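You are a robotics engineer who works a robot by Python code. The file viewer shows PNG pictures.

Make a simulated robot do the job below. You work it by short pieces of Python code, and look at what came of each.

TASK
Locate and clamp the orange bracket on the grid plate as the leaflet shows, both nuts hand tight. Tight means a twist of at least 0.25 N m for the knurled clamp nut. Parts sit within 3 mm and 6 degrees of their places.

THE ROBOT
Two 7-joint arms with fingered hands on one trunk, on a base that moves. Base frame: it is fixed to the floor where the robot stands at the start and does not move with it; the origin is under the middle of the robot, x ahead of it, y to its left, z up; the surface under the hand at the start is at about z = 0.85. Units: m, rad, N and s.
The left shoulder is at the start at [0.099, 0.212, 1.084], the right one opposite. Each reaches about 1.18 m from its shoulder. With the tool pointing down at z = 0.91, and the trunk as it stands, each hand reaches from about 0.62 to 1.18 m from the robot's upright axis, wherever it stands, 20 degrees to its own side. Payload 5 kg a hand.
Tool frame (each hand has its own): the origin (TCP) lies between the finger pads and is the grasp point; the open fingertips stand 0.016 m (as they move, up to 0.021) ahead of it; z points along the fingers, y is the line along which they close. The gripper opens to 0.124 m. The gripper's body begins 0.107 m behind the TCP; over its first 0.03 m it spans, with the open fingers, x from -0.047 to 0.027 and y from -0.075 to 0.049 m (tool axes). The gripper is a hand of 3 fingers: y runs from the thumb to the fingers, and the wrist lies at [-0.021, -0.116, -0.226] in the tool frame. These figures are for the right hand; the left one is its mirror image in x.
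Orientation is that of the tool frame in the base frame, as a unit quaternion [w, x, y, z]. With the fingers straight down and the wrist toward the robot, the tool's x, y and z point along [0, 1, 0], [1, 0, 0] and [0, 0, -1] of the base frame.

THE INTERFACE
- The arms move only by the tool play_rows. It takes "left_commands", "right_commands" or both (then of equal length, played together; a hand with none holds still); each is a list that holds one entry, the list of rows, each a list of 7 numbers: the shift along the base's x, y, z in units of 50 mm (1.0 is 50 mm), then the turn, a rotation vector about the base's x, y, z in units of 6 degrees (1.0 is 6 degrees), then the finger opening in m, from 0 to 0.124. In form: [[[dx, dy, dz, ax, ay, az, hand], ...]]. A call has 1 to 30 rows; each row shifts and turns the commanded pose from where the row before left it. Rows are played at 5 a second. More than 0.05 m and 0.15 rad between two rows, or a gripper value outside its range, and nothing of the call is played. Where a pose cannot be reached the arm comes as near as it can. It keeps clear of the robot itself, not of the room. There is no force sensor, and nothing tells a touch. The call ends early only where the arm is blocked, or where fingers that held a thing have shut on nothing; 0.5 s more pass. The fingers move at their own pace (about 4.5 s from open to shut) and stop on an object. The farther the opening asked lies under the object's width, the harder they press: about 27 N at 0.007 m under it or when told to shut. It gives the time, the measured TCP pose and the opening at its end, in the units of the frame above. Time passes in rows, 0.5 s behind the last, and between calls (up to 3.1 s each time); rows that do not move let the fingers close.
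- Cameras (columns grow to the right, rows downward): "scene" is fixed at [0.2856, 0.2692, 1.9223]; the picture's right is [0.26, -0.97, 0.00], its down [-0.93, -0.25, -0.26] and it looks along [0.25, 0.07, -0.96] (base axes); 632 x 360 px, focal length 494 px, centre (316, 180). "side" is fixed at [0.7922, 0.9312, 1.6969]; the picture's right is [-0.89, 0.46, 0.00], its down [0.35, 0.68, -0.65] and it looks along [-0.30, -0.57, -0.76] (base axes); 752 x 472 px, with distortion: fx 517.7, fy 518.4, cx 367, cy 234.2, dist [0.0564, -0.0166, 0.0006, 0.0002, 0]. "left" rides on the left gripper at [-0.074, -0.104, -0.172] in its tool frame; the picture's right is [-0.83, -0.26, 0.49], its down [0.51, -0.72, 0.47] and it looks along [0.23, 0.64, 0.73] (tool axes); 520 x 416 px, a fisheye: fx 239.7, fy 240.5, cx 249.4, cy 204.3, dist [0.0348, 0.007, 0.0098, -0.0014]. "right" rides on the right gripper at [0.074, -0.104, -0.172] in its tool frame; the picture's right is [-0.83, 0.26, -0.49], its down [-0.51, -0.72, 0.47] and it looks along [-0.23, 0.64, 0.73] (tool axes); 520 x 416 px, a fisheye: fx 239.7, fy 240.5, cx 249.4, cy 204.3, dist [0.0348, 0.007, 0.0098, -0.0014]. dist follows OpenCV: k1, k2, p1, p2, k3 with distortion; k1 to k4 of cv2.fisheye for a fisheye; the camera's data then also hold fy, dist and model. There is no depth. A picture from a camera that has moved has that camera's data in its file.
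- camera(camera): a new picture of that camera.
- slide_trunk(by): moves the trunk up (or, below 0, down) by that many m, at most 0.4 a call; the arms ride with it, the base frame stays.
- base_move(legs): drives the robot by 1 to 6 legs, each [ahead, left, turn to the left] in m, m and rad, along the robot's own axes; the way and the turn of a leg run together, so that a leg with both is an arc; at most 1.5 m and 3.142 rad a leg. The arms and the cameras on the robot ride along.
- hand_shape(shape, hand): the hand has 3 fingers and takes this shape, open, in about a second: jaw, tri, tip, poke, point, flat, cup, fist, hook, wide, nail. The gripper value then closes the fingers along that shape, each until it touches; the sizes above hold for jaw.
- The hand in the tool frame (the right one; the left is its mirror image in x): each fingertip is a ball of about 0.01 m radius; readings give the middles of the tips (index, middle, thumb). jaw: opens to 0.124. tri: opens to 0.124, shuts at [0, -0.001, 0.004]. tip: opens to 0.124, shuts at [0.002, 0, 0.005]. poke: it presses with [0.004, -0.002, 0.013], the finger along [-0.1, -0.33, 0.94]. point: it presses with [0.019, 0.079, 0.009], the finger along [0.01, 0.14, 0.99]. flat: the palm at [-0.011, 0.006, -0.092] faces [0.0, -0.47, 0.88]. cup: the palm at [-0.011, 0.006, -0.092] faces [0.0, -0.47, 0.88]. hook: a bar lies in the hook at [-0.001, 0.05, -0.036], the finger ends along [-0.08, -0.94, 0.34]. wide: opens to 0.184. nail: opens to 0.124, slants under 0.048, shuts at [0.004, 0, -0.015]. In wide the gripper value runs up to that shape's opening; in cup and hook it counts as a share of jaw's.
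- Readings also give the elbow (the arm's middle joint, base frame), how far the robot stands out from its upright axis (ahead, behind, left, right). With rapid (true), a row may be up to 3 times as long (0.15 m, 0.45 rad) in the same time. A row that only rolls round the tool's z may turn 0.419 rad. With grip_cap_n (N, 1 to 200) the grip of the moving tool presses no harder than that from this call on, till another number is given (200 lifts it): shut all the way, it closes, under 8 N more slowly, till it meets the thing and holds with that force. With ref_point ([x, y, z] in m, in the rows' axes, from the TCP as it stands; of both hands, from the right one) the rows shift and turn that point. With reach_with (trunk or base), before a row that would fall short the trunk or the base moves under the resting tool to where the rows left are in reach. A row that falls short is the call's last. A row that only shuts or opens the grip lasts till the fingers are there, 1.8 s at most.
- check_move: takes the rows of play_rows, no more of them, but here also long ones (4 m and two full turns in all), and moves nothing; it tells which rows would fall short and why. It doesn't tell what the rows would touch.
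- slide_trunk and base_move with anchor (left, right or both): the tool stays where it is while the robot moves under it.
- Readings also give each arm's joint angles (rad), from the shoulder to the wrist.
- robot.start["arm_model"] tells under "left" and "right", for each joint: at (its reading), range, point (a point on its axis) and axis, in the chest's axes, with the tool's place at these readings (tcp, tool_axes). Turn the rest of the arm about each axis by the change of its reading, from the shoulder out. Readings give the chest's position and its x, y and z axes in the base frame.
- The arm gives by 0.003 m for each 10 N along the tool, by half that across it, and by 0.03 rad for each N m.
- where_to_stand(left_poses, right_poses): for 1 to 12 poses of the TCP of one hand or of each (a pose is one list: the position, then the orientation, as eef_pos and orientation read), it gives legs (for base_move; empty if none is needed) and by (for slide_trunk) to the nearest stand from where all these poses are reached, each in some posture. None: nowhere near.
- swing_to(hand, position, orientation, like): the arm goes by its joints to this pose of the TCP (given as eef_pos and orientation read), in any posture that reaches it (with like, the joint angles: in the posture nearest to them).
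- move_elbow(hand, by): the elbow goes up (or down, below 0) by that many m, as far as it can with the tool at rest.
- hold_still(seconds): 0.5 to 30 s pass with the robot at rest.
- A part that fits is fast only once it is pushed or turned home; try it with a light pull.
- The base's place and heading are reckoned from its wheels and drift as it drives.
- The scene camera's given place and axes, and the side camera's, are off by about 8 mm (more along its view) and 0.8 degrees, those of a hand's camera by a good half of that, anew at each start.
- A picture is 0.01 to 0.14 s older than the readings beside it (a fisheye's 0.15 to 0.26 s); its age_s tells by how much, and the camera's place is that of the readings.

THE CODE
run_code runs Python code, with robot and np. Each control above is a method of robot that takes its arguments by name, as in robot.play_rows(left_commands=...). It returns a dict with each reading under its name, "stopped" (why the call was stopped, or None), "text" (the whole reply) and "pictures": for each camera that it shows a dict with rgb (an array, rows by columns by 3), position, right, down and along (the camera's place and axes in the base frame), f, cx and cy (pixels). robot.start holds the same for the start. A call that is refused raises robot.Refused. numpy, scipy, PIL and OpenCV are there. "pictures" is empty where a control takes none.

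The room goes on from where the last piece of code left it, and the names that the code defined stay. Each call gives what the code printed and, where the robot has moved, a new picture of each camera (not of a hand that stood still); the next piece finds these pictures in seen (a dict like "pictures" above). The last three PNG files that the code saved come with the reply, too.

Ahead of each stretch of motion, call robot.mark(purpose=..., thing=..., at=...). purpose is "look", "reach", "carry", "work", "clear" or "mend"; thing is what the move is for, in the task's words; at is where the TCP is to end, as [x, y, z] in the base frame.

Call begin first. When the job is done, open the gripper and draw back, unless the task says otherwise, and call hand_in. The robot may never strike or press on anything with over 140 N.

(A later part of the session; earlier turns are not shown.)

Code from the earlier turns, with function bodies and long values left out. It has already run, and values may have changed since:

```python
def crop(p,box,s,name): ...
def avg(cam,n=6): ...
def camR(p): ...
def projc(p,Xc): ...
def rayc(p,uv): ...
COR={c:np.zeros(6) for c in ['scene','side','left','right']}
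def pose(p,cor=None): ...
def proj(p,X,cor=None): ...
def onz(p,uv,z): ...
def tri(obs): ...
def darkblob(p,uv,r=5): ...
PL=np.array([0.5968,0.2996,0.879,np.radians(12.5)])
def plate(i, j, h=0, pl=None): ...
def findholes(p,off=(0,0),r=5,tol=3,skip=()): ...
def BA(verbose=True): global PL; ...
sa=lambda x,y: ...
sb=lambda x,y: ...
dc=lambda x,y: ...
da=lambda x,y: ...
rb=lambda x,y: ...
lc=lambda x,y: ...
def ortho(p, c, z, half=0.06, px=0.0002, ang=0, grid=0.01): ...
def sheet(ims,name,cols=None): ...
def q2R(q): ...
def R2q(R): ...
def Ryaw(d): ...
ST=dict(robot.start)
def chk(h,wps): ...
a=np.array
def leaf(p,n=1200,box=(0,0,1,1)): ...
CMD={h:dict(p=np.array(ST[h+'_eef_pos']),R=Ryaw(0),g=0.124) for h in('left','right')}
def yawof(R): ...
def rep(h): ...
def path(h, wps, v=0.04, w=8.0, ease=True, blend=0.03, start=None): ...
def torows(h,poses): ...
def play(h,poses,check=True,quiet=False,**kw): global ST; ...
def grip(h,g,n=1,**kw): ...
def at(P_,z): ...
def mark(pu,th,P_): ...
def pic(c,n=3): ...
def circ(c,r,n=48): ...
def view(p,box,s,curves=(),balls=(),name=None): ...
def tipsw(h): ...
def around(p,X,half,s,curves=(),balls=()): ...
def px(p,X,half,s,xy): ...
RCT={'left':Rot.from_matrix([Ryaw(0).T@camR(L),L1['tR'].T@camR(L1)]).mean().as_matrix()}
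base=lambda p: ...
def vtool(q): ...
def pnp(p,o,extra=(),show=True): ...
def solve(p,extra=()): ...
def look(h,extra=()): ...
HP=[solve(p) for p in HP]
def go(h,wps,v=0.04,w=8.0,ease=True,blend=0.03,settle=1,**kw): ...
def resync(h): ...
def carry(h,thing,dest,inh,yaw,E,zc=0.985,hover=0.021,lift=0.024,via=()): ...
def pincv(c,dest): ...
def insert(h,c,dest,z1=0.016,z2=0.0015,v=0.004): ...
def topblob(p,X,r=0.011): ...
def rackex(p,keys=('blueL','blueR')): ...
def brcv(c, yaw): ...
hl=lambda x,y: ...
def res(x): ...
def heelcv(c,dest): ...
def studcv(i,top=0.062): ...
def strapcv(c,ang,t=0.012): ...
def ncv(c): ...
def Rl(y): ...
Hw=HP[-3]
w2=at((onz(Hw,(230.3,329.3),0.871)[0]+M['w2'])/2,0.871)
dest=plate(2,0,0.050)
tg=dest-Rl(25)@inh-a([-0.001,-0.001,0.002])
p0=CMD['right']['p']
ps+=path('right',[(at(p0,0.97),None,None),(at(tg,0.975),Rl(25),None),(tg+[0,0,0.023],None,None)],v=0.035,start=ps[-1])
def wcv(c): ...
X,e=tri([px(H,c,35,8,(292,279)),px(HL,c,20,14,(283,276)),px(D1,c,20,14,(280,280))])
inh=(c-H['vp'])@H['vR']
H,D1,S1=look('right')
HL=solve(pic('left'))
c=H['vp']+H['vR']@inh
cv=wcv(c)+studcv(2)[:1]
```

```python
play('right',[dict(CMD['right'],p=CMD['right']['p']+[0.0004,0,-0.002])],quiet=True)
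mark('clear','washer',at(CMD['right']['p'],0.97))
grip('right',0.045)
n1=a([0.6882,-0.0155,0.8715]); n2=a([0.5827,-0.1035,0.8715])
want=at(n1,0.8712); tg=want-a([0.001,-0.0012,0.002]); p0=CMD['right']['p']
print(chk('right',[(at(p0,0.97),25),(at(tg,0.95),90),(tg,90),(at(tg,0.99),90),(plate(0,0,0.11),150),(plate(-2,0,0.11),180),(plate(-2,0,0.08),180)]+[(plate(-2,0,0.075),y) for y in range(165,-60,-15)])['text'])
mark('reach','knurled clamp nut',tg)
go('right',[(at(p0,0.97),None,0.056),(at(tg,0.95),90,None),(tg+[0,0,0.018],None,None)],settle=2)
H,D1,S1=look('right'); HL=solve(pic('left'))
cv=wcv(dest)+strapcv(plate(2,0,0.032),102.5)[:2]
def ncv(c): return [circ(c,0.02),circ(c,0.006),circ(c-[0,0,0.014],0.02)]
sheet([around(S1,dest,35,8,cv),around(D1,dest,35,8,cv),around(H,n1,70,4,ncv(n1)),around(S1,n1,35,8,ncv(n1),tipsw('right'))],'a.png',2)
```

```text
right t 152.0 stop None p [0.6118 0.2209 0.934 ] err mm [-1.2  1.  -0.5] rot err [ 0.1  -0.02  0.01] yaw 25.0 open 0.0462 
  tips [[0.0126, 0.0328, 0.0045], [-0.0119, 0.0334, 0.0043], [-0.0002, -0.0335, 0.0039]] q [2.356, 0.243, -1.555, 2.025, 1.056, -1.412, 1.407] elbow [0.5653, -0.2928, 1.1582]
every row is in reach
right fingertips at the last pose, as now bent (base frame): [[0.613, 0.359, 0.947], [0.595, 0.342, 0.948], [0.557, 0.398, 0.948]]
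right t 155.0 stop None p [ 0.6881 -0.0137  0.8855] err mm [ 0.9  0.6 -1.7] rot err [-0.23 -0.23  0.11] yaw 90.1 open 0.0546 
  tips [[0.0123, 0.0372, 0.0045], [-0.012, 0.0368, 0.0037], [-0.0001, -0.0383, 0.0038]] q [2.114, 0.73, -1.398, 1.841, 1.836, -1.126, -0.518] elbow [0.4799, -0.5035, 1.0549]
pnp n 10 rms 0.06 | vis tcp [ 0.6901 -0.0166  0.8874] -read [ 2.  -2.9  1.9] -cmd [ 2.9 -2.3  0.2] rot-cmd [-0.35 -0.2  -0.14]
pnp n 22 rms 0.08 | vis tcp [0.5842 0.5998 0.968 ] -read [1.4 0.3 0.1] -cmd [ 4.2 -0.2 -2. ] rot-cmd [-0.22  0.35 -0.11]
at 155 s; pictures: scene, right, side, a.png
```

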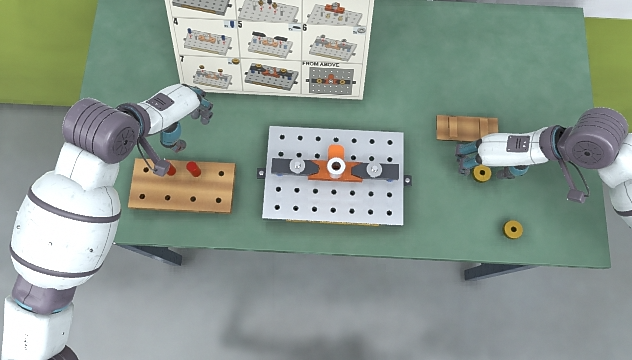

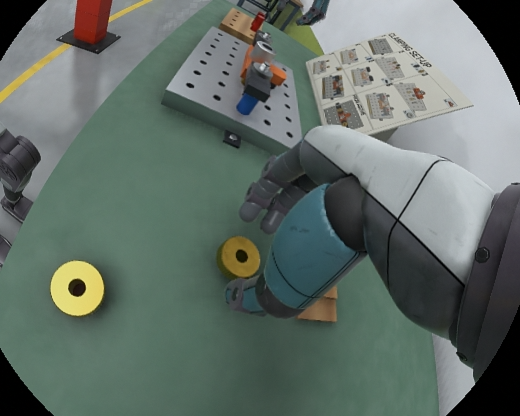

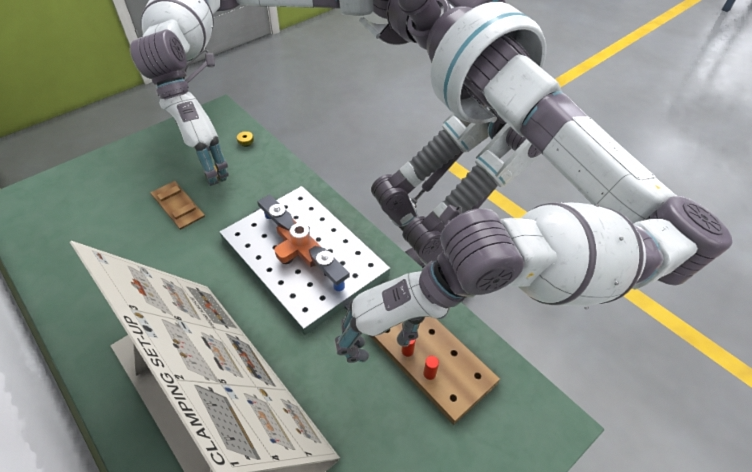

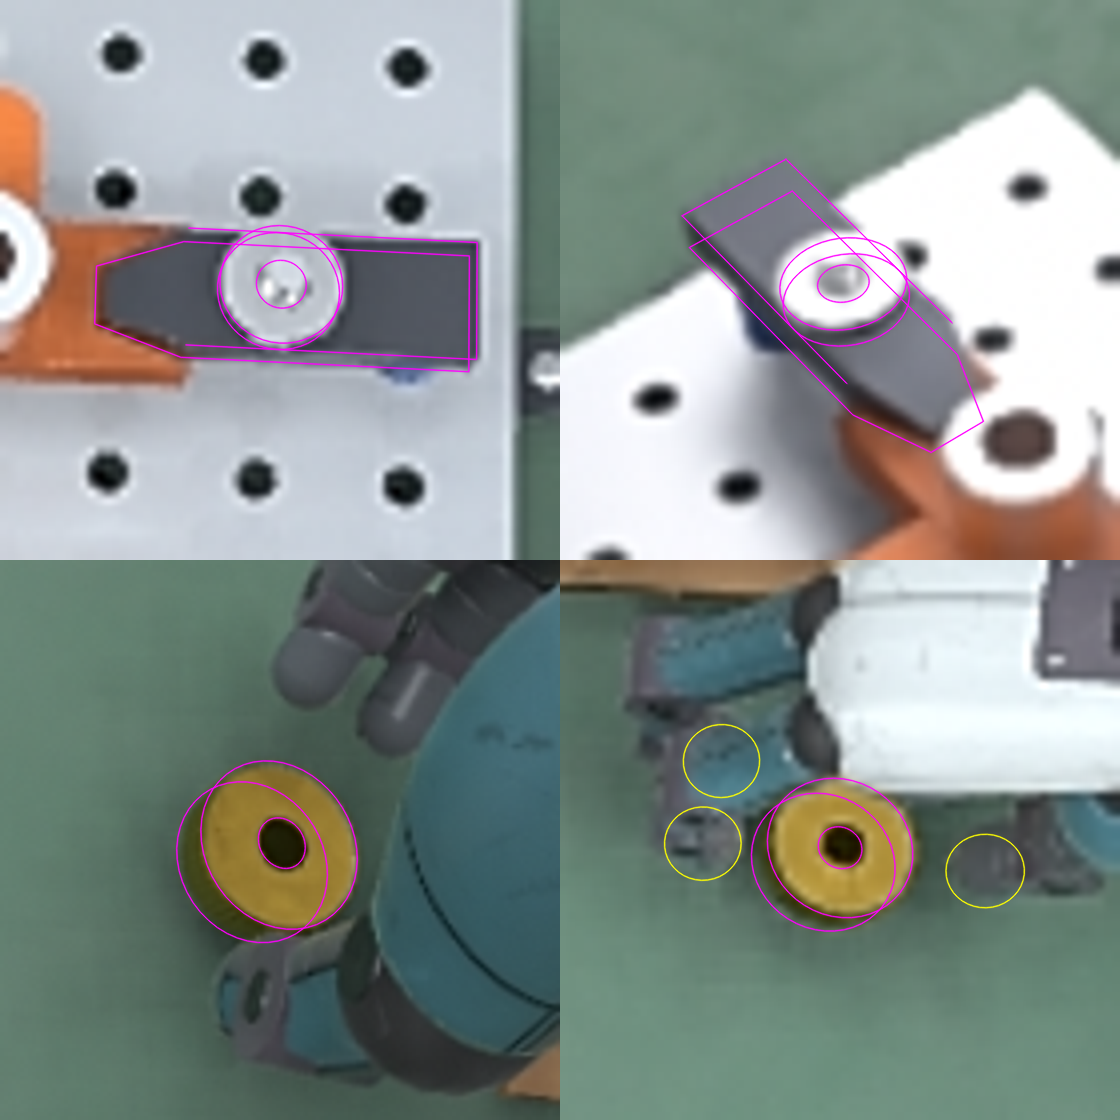

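```python
want=at(n1,0.8700)+[0,-0.0006,0]
go('right',[(CMD['right']['p']+want-H['vp']-[0,0,0.001],None,0.049)],v=0.008,settle=0)
grip('right',0.0,grip_cap_n=15)
H,D1,S1=look('right'); print((H['vp']-want)*1000)
inh=(n1-H['vp'])@H['vR']; print(inh); i0=around(H,n1,40,7,ncv(n1))
assert 0.028<ST['right_opening']<0.042
if np.linalg.norm(inh)>0.005: inh=a([0,0.0008,-0.001])
dest=plate(-2,0,0.0625+0.0205)   # top of the nut as it meets the stud's tip
tg=dest-Ryaw(175)@inh-a([0.0,-0.001,0.001]); mark('carry','knurled clamp nut',tg)
p0=CMD['right']['p']
ps=path('right',[(p0+[0,0,0.016],None,None)],v=0.008,ease=False)
ps+=path('right',[(at(p0,0.985),None,None),(at(tg,0.995),175,None),(tg+[0,0,0.007],None,None)],v=0.035,start=ps[-1])
play('right',ps+ps[-1:]*2)
H,D1,S1=look('right'); HL=solve(pic('left'))
c=H['vp']+H['vR']@inh; print((c-dest)*1000)
def ncv(c): return [circ(c,0.02),circ(c,0.006),circ(c-[0,0,0.014],0.02),circ(c-[0,0,0.0205],0.013)]
cv=ncv(c)+studcv(-2)[:1]
sheet([around(H,c,40,7,cv),around(S1,c,20,14,cv),around(HL,c,28,10,cv),i0,around(D1,c,20,14,cv),around(HL,c,28,10)],'a.png',3)
```

```text
right t 156.1 stop None p [ 0.6857 -0.0126  0.8686] err mm [ 0.4  1.2 -0.2] rot err [-0.23 -0.23  0.11] yaw 90.1 open 0.0514 
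  tips [[0.0127, 0.0349, 0.005], [-0.0132, 0.0343, 0.0044], [0.0, -0.0352, 0.0032]] q [2.091, 0.731, -1.403, 1.848, 1.815, -1.11, -0.52] elbow [0.479, -0.5048, 1.0494]
right t 158.2 stop None p [ 0.6858 -0.0126  0.8689] err mm [0.5 1.2 0.1] rot err [-0.23 -0.23  0.11] yaw 90.1 open 0.0319 
  tips [[0.0126, 0.0213, 0.0056], [-0.0119, 0.0212, 0.004], [0.0005, -0.0326, 0.0039]] q [2.091, 0.731, -1.403, 1.848, 1.815, -1.108, -0.52] elbow [0.479, -0.5048, 1.0494]
pnp n 6 rms 0.21 | vis tcp [ 0.687  -0.0156  0.8628] -read [ 1.2 -3.  -6.1] -cmd [ 1.7 -1.7 -6. ] rot-cmd [ 1.27  0.88 -0.23]
[-1.21720598  0.53751903 -7.20089012]
[-0.00108332  0.00025965 -0.00871493]
right t 162.7 stop None p [0.5797 0.3771 0.9641] err mm [-0.9  1.9 -0.2] rot err [-0.25 -0.23 -0.35] yaw 174.6 open 0.0289 
  tips [[0.0123, 0.02, 0.0052], [-0.0133, 0.0192, 0.0051], [0.0003, -0.0306, 0.0029]] q [2.328, -0.33, -1.491, 0.941, 2.285, -1.773, -1.669] elbow [0.5352, -0.0242, 1.1441]
pnp n 17 rms 0.09 | vis tcp [0.5838 0.376  0.9658] -read [ 4.1 -1.1  1.7] -cmd [3.1 0.8 1.6] rot-cmd [-0.16 -0.55 -0.37]
pnp n 16 rms 0.06 | vis tcp [0.5845 0.5997 0.9679] -read [ 1.8  0.  -0. ] -cmd [ 4.5 -0.3 -2.1] rot-cmd [-0.2   0.41 -0.13]
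[3.11762551 1.78150606 7.55013302]
at 163 s; pictures: scene, right, side, a.png
```

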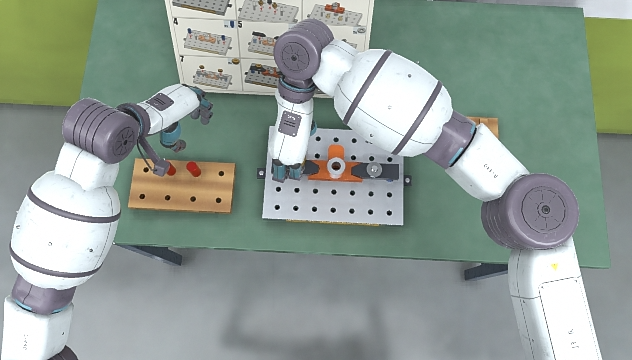

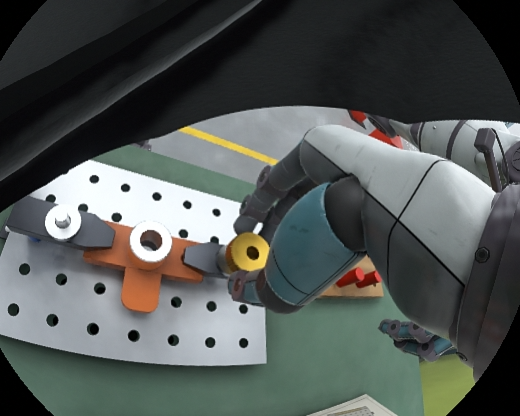

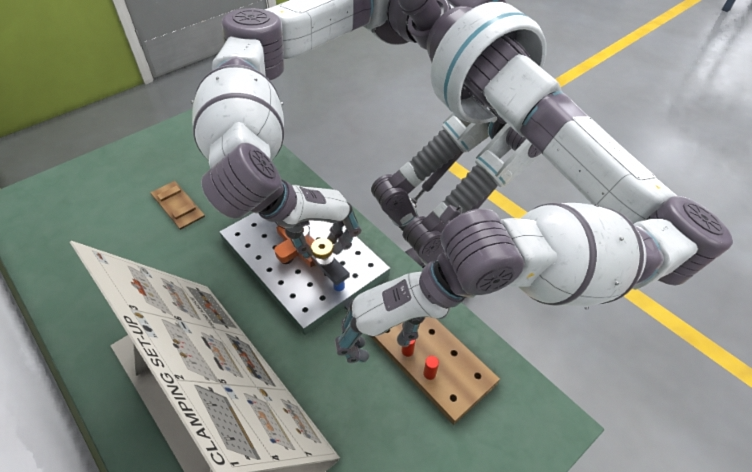

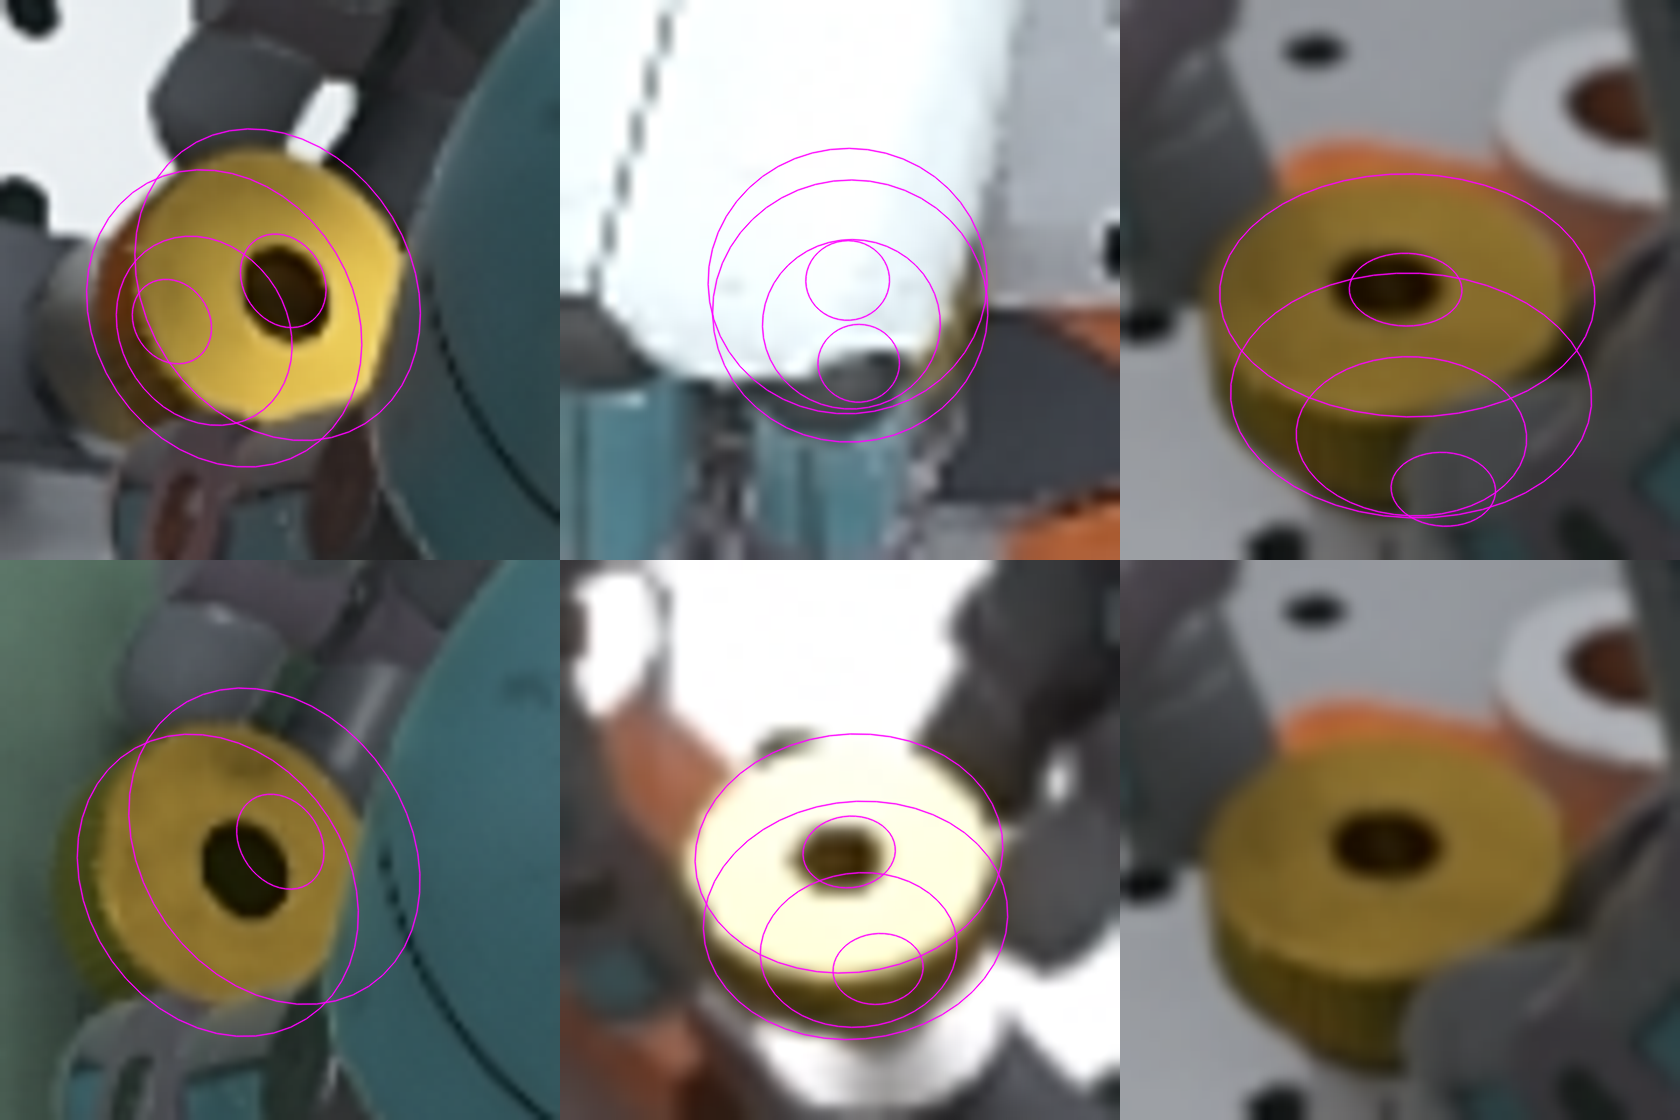

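```python
X,e=tri([px(H,c,40,7,(285,292)),px(HL,c,28,10,(267,285)),px(D1,c,20,14,(277,299))]); print((X-c)*1000,e)
ps_=[p for p in HP if base(p)=='right' and len(p['holes'])>=10]
Am=np.concatenate([np.c_[np.eye(2),p['vR'][:2,:2]] for p in ps_]); bm=np.concatenate([(p['vp']-p['tp'])[:2] for p in ps_])
sol=np.linalg.lstsq(Am,bm,rcond=None)[0]; print(sol*1000,(Am@sol-bm).std()*1000)
COR['right'][:3]+=RCT['right'].T@a([sol[2],sol[3],0]); WOFF=a([sol[0],sol[1],0])
for p in HP: vtool(p)
for p in ps_: print(round(yawof(p['vR'])),p['vp'].round(3),((p['vp']-p['tp'])*1000).round(1),((p['vp']-p['cmd']['p'])*1000).round(1))
c=X; inh=(c-H['vp'])@H['vR']; print('inh',inh*1000,(c-dest)*1000)
cv=ncv(c)
sheet([around(H,c,40,7,cv),around(D1,c,20,14,cv),around(HL,c,28,10,cv)],'a.png',3)
```

```text
[1.7152488  0.46072468 0.19506075] [ 0.05  0.24  0.25 -0.07  0.11 -0.07]
[ 2.02214978 -0.04256503 -0.00453766 -2.60182521] 0.6485955144632277
12 [0.599 0.298 0.953] [ 1.  -0.5  0.8] [2.7 0.7 0.7]
13 [0.599 0.3   0.937] [1.3 0.9 3. ] [2.8 0.7 1.5]
13 [0.598 0.3   0.931] [ 1.2 -0.7  0.3] [1.9 0.7 3.4]
-4 [ 0.623 -0.06   1.08 ] [2.4 0.2 0.4] [ 2.7 -0.4 -0.2]
12 [0.615 0.216 0.961] [2.9 0.4 1.9] [ 2.1 -0.7  2.2]
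12 [0.616 0.218 0.926] [2.1 0.2 1.8] [2.2 0.1 3.6]
106 [0.777 0.063 0.89 ] [1.3 0.9 0.3] [0.4 1.3 1. ]
106 [0.777 0.063 0.875] [ 2.9 -0.4  1.7] [1.  0.6 3.6]
106 [0.777 0.063 0.874] [3.  0.1 2.2] [ 1.5 -0.4  5.3]
25 [0.579 0.373 0.952] [ 1.3 -0.7  1.4] [ 0.5 -0.3  1.5]
25 [0.58  0.374 0.936] [ 2.6 -0.4  2. ] [ 0.1 -0.2  1. ]
25 [0.618 0.219 0.951] [ 1.7 -0.1  1.1] [ 2.9 -0.2  0.6]
25 [0.615 0.22  0.939] [3.2 0.4 2.2] [2.1 0.2 2.4]
90 [ 0.69  -0.014  0.887] [ 2.  -0.3  1.9] [2.9 0.3 0.2]
175 [0.581 0.376 0.966] [ 1.5 -0.9  1.7] [0.5 1.  1.5]
inh [-0.62335598 -3.46829437 -1.17982996] [4.83287431 2.24223074 7.74519377]
at 163 s; pictures: a.png
```

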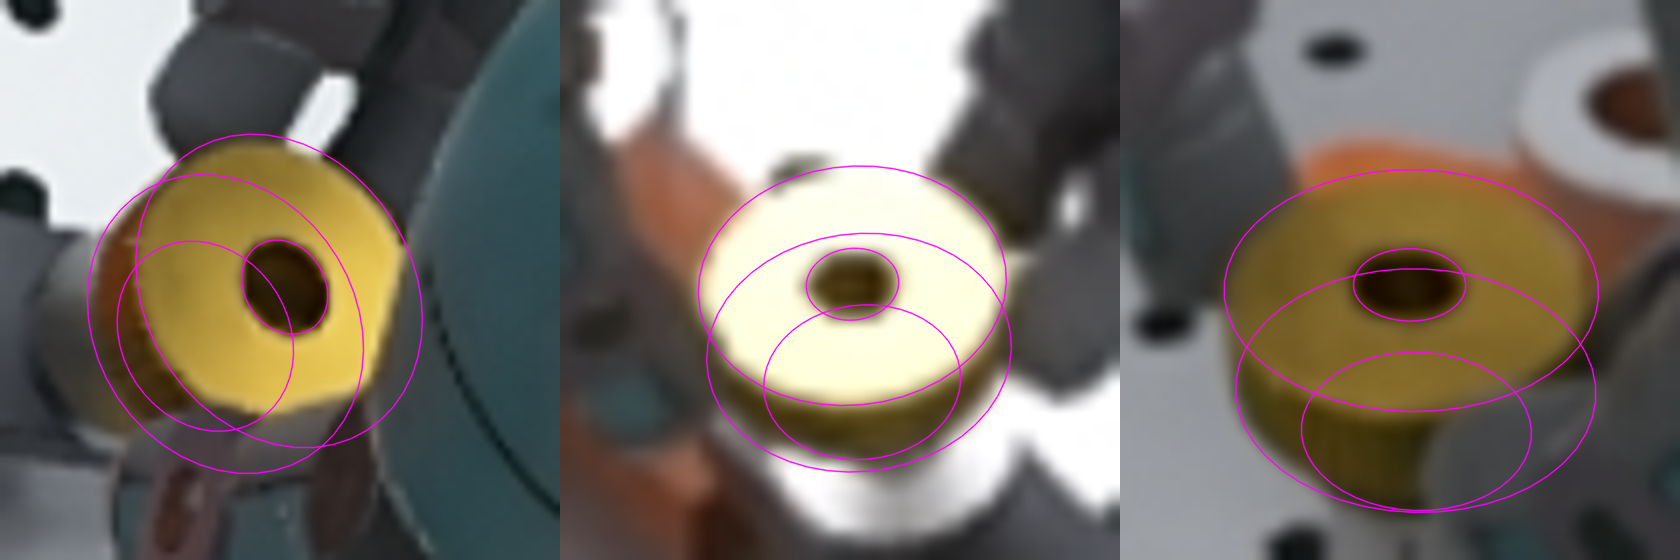

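```python
go('right',[(CMD['right']['p']+dest-c+[0,0,0.0028],None,None)],v=0.004,ease=False,settle=2)
def nutlook(i,extra=[]):
    global H,D1,S1,HL,c
    H,D1,S1=look('right'); HL=solve(pic('left'))
    c=H['vp']+H['vR']@inh; print('nut by hand - dest',((c-dest)*1000).round(1))
    cv=ncv(c)[:2]; k=plate(i,0,0.07)
    sheet([around(H,k,40,7,cv),around(D1,k,20,14,cv),around(HL,k,28,10,cv)]+extra,'a.png',3)
nutlook(-2)
```

```text
right t 163.8 stop None p [0.5761 0.3744 0.959 ] err mm [ 0.3  1.4 -0.3] rot err [-0.17 -0.15 -0.35] yaw 174.6 open 0.0289 
  tips [[0.0123, 0.02, 0.0052], [-0.0133, 0.0192, 0.0051], [0.0003, -0.0306, 0.0029]] q [2.318, -0.318, -1.489, 0.97, 2.279, -1.759, -1.656] elbow [0.5388, -0.0273, 1.1364]
pnp n 17 rms 0.12 | vis tcp [0.5757 0.3742 0.9607] -read [-0.4 -0.2  1.7] -cmd [-0.1  1.2  1.4] rot-cmd [-0.21 -0.56 -0.44]
pnp n 15 rms 0.04 | vis tcp [0.5842 0.6    0.9677] -read [ 1.3  0.4 -0.1] -cmd [ 4.2 -0.  -2.3] rot-cmd [-0.22  0.37 -0.1 ]
nut by hand - dest [-0.7  0.2  2.6]
at 164 s; pictures: scene, right, side, a.png
```

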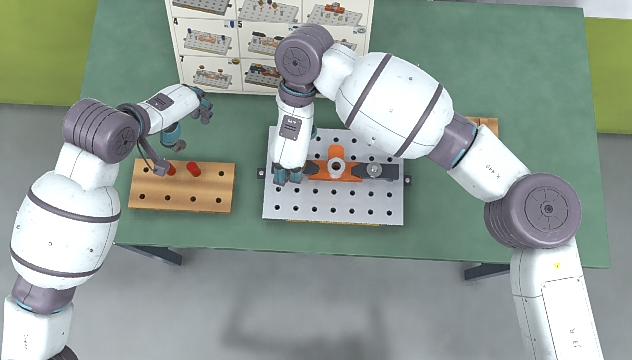

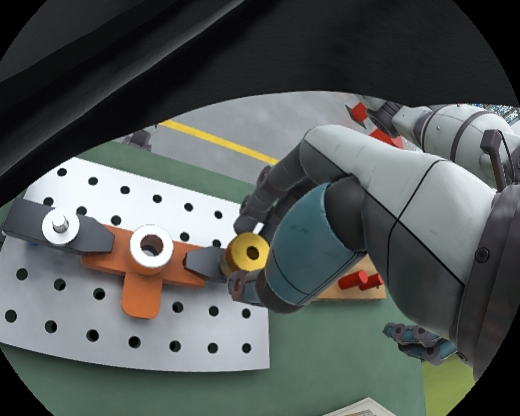

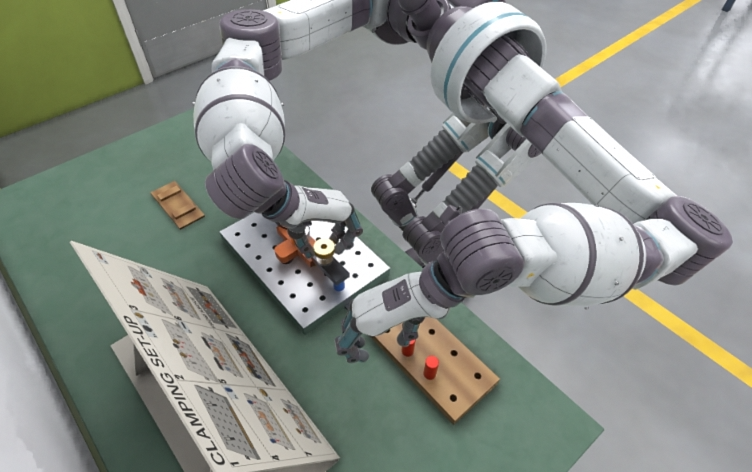

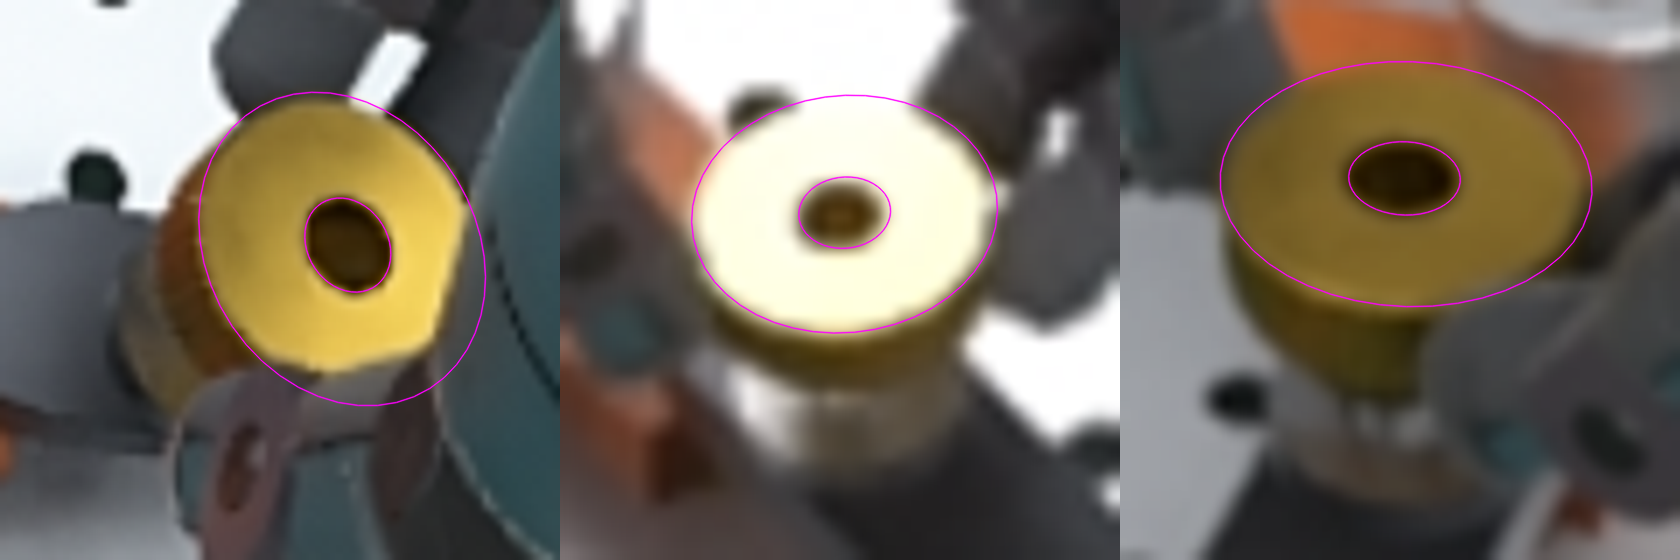

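```python
go('right',[(CMD['right']['p']+[0.0004,-0.0002,-0.0062],None,None)],v=0.002,ease=False,settle=2)
nutlook(-2)
```

```text
right t 165.1 stop None p [0.5755 0.3748 0.953 ] err mm [-0.7  2.  -0.1] rot err [-0.17 -0.15 -0.35] yaw 174.6 open 0.0291 
  tips [[0.012, 0.0201, 0.005], [-0.0133, 0.0192, 0.0051], [0.0003, -0.0306, 0.0029]] q [2.318, -0.318, -1.504, 0.972, 2.288, -1.751, -1.663] elbow [0.5408, -0.027, 1.1369]
pnp n 17 rms 0.1 | vis tcp [0.5758 0.374  0.9548] -read [ 0.3 -0.8  1.8] -cmd [-0.4  1.2  1.6] rot-cmd [-0.21 -0.51 -0.42]
pnp n 14 rms 0.06 | vis tcp [0.5843 0.5997 0.9679] -read [1.5 0.3 0. ] -cmd [ 4.3 -0.3 -2.1] rot-cmd [-0.22  0.38 -0.12]
nut by hand - dest [-0.5 -0.  -3.3]
at 165 s; pictures: scene, right, side, a.png
```

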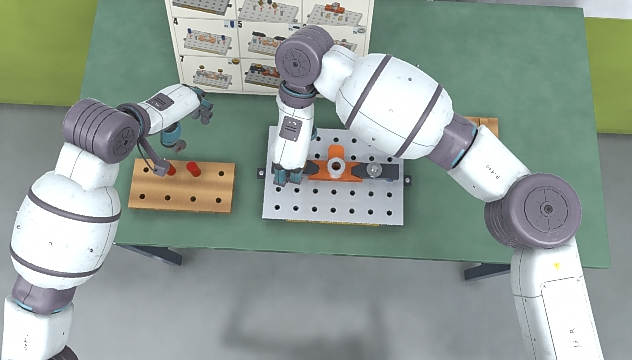

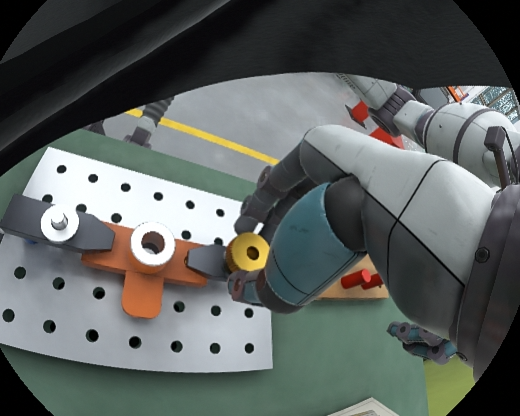

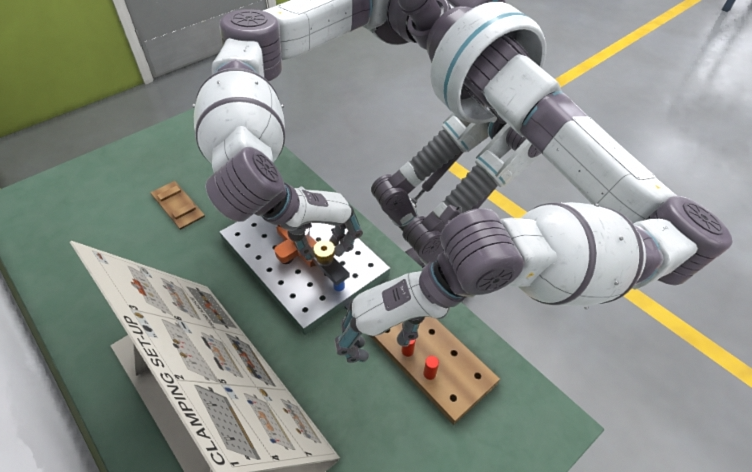

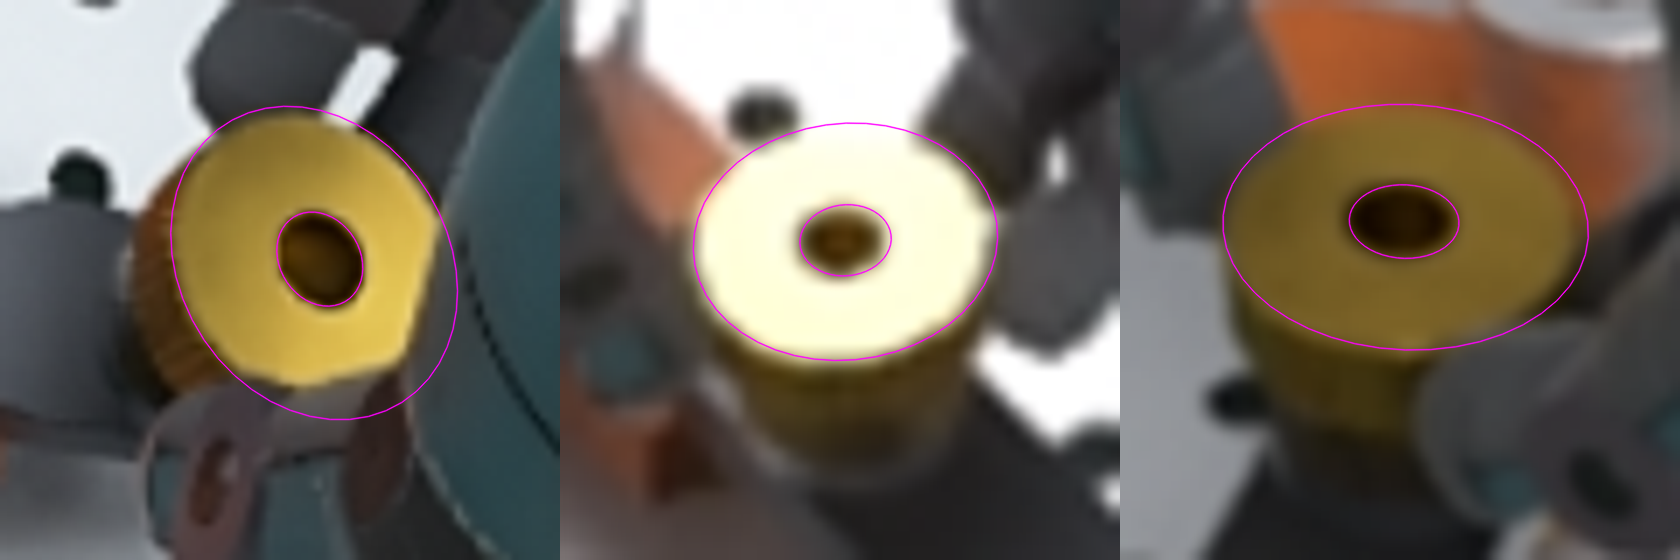

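```python
go('right',[(CMD['right']['p']+[0.0002,0,-0.0035],None,None)],v=0.002,ease=False,settle=2)
nutlook(-2)
def nuthole(p,c):
    q=proj(p,c)[0]; rr=int(np.linalg.norm(proj(p,circ(c,0.006))-q,axis=1).max()+3)
    g=p['rgb'].astype(float)[...,:2].mean(2); u,v=q
    for it in range(3):
        u0,v0=int(round(u-.5)),int(round(v-.5)); w=g[v0-rr:v0+rr+1,u0-rr:u0+rr+1]; yy,xx=np.mgrid[v0-rr:v0+rr+1,u0-rr:u0+rr+1]
        inside=np.linalg.norm(onz(p,np.c_[xx.ravel()+.5-(u-q[0]),yy.ravel()+.5-(v-q[1])],c[2])-c,axis=1).reshape(w.shape)
        bg=np.median(w[(inside>0.009)&(inside<0.014)]); lo=w[inside<0.009].min()
        m=np.clip((bg-w)/(bg-lo)*2.5-0.6,0,1)*(inside<0.012); u,v=(m*xx).sum()/m.sum()+.5,(m*yy).sum()/m.sum()+.5
    return a([u,v])
def nutpos(ps):
    X,e=tri([(p,nuthole(p,c)) for p in ps]); print('nut seen - dest',((X-dest)*1000).round(1),e,'in hand',(((X-H['vp'])@H['vR'])*1000).round(1)); return X
nutpos([H,D1,HL]);
```

```text
right t 166.0 stop None p [0.5774 0.3733 0.9531] err mm [1.  0.5 3.5] rot err [-0.09 -0.24 -0.35] yaw 174.6 open 0.0298 
  tips [[0.012, 0.0201, 0.005], [-0.0132, 0.0196, 0.0036], [0.0003, -0.0306, 0.0029]] q [2.316, -0.318, -1.504, 0.97, 2.286, -1.751, -1.665] elbow [0.5391, -0.0246, 1.139]
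pnp n 17 rms 0.1 | vis tcp [0.5756 0.3739 0.9542] -read [-1.8  0.6  1.1] -cmd [-0.8  1.2  4.5] rot-cmd [-0.18 -0.53 -0.39]
pnp n 14 rms 0.04 | vis tcp [0.5837 0.5996 0.9685] -read [1.3 0.4 0.3] -cmd [ 3.7 -0.4 -1.5] rot-cmd [-0.19  0.35 -0.13]
nut by hand - dest [-0.7 -0.1 -3.9]
nut seen - dest [-0.2  0.  -3.2] [ 0.02  0.27  0.25 -0.13  0.2  -0.08] in hand [-0.7 -4.  -1.9]
at 166 s; pictures: scene, side, a.png
```

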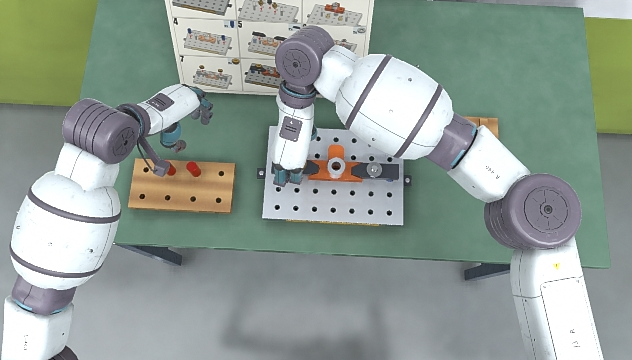

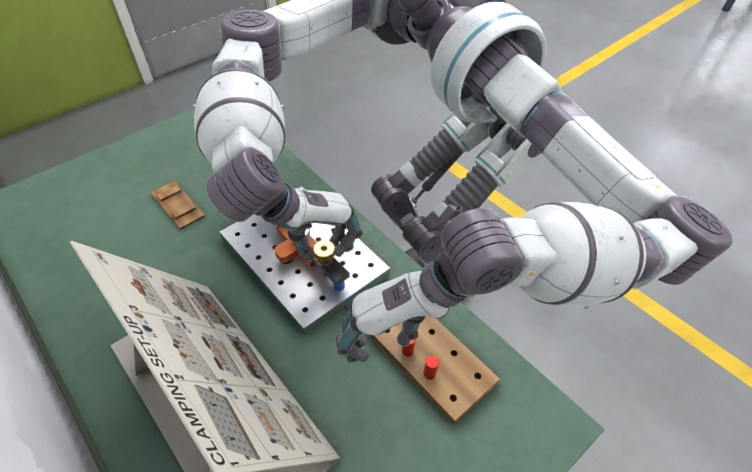

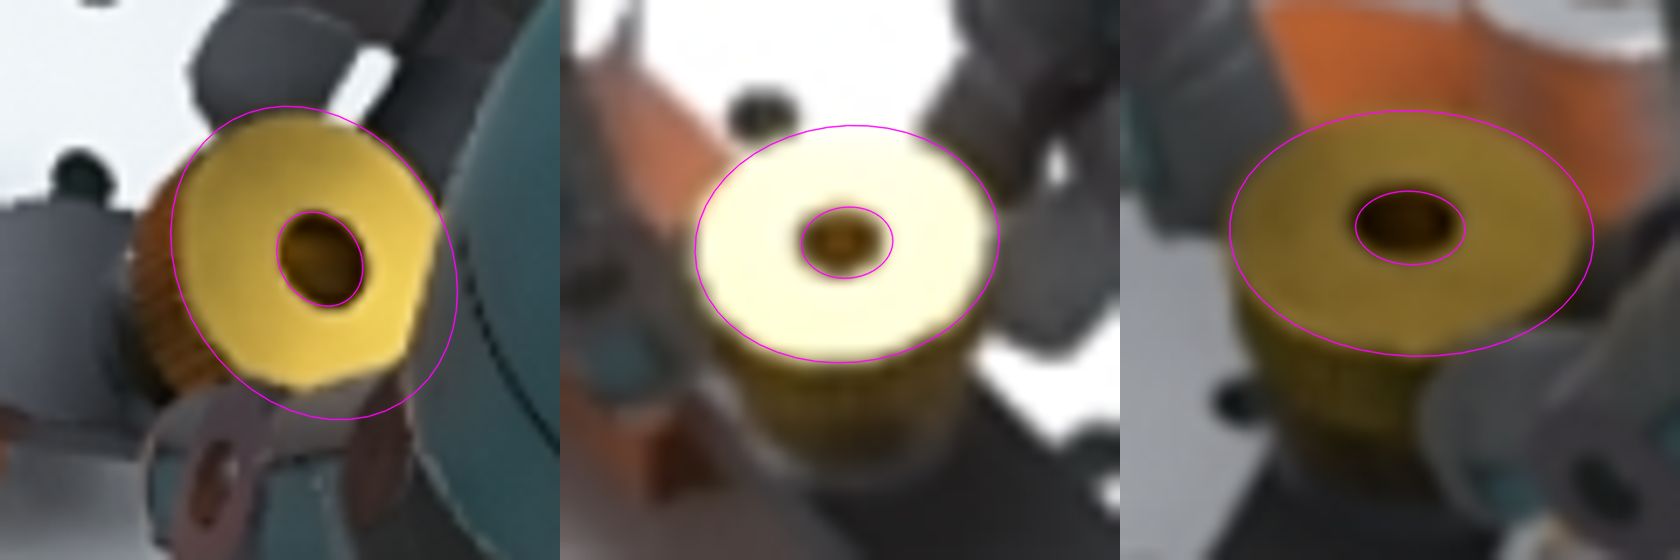

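```python
NH=a([-0.0005,-0.0035,0])
def Eof(y,i): 
    return a([np.interp(y,[25,175],EE[i][0]),np.interp(y,[25,175],EE[i][1]),0])
EE={-2:([0.0005,-0.0003],[-0.0002,0.0011]),2:([0.0022,0.0014],[-0.0002,0.0010])}
def npose(i,y,z,g): return dict(p=at(plate(i,0),z)-Ryaw(y)@NH-Eof(y,i),R=Ryaw(y),g=g)
def arc(i,y0,y1,z0,z1,g,w=8.0):
    tot=abs(y1-y0)/w; n=int(np.ceil(tot+1.0)); wt=np.minimum(1,np.minimum(np.arange(n)+1,n-np.arange(n))/2.0); f=np.cumsum(wt)/wt.sum()
    return [npose(i,y0+(y1-y0)*t,z0+(z1-z0)*t,g) for t in f]
zc=CMD['right']['p'][2]; print(npose(-2,175,zc,0)['p']-CMD['right']['p'])
mark('work','knurled clamp nut',npose(-2,-35,zc,0)['p'])
ps=arc(-2,175,-35,zc,zc,0.0); play('right',ps+ps[-1:])
nutlook(-2); nutpos([H,HL]);
```

```text
[0.00020566 0.0002189  0.        ]
right t 172.2 stop None p [0.5818 0.3731 0.9529] err mm [-0.7  0.2  3.3] rot err [ 0.    0.   -0.13] yaw -35.1 open 0.0288 
  tips [[0.012, 0.0201, 0.005], [-0.0127, 0.0206, 0.0046], [0.0003, -0.0306, 0.0029]] q [2.548, -0.347, -1.66, 1.426, 1.459, -1.873, 2.309] elbow [0.5135, -0.0149, 1.2291]
pnp n 8 rms 0.04 | vis tcp [0.5832 0.3725 0.9531] -read [ 1.4 -0.6  0.2] -cmd [ 0.7 -0.4  3.5] rot-cmd [ 0.14  0.24 -0.03]
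pnp n 18 rms 0.04 | vis tcp [0.5841 0.5999 0.9679] -read [ 1.   0.8 -0.1] -cmd [ 4.1 -0.1 -2.1] rot-cmd [-0.2   0.35 -0.1 ]
nut by hand - dest [ 0.2 -0.3 -4.9]
nut seen - dest [-0.8  3.8  0.3] [-0.81 -0.26  0.97 -0.58] in hand [ 2.2 -6.8 -6.4]
at 172 s; pictures: scene, right, side, a.png
```

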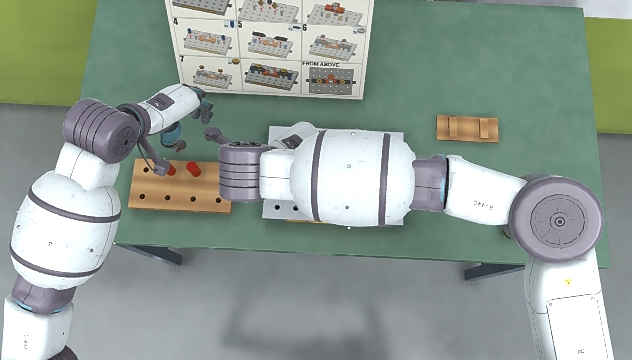

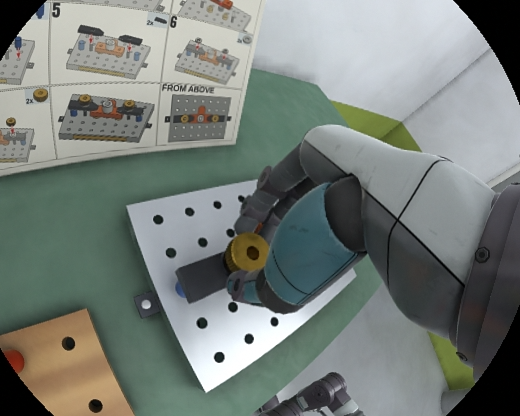

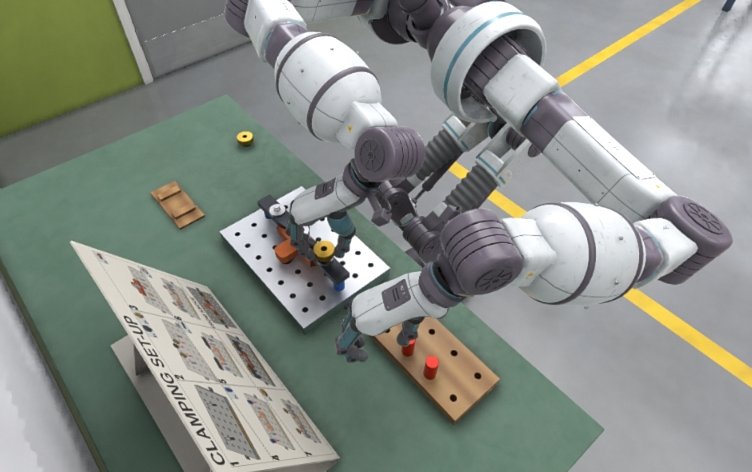

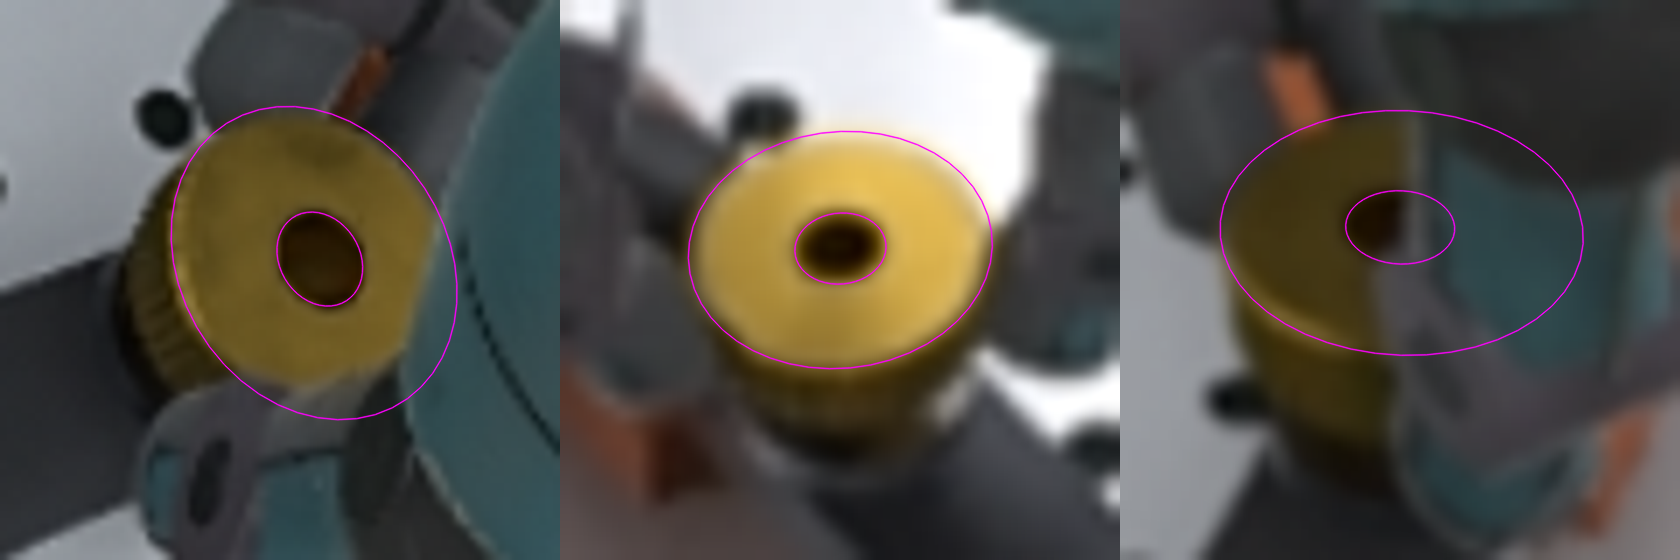

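```python
def nutz(p,i,c_):
    global c
    c0=c; c=c_; uv=nuthole(p,c_); c=c0
    zs=np.linspace(0.94,0.965,501); d=np.linalg.norm(proj(p,np.c_[np.tile(plate(i,0)[:2],(501,1)),zs])-uv,axis=1); k=d.argmin()
    return round((zs[k]-PL[2])*1000,2),round(d[k],2)
print('before',nutz(D1,-2,c),nutz(H,-2,c))
go('right',[(CMD['right']['p']+[0,0,0.0045],None,None)],v=0.003,ease=False,settle=1)
nutlook(-2); print('pulled',nutz(D1,-2,c),nutz(H,-2,c))
```

```text
before (np.float64(78.57), np.float64(0.26)) (np.float64(78.72), np.float64(0.07))
right t 172.8 stop None p [0.5819 0.3731 0.9534] err mm [-0.6  0.2 -0.7] rot err [-0.15  0.05 -0.13] yaw -35.1 open 0.0288 
  tips [[0.012, 0.0201, 0.005], [-0.0127, 0.0206, 0.0046], [0.0001, -0.0313, 0.0035]] q [2.55, -0.347, -1.658, 1.426, 1.459, -1.874, 2.307] elbow [0.5135, -0.0149, 1.2291]
pnp n 8 rms 0.05 | vis tcp [0.5833 0.3726 0.9535] -read [ 1.4 -0.5  0.1] -cmd [ 0.9 -0.3 -0.7] rot-cmd [-0.    0.11 -0.28]
pnp n 18 rms 0.05 | vis tcp [0.584  0.5998 0.9679] -read [ 2.4 -0.6  0.1] -cmd [ 4.  -0.2 -2.1] rot-cmd [-0.22  0.33 -0.1 ]
nut by hand - dest [ 0.3 -0.2 -4.6]
pulled (np.float64(78.57), np.float64(0.25)) (np.float64(78.77), np.float64(0.16))
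at 173 s; pictures: scene, side, a.png
```

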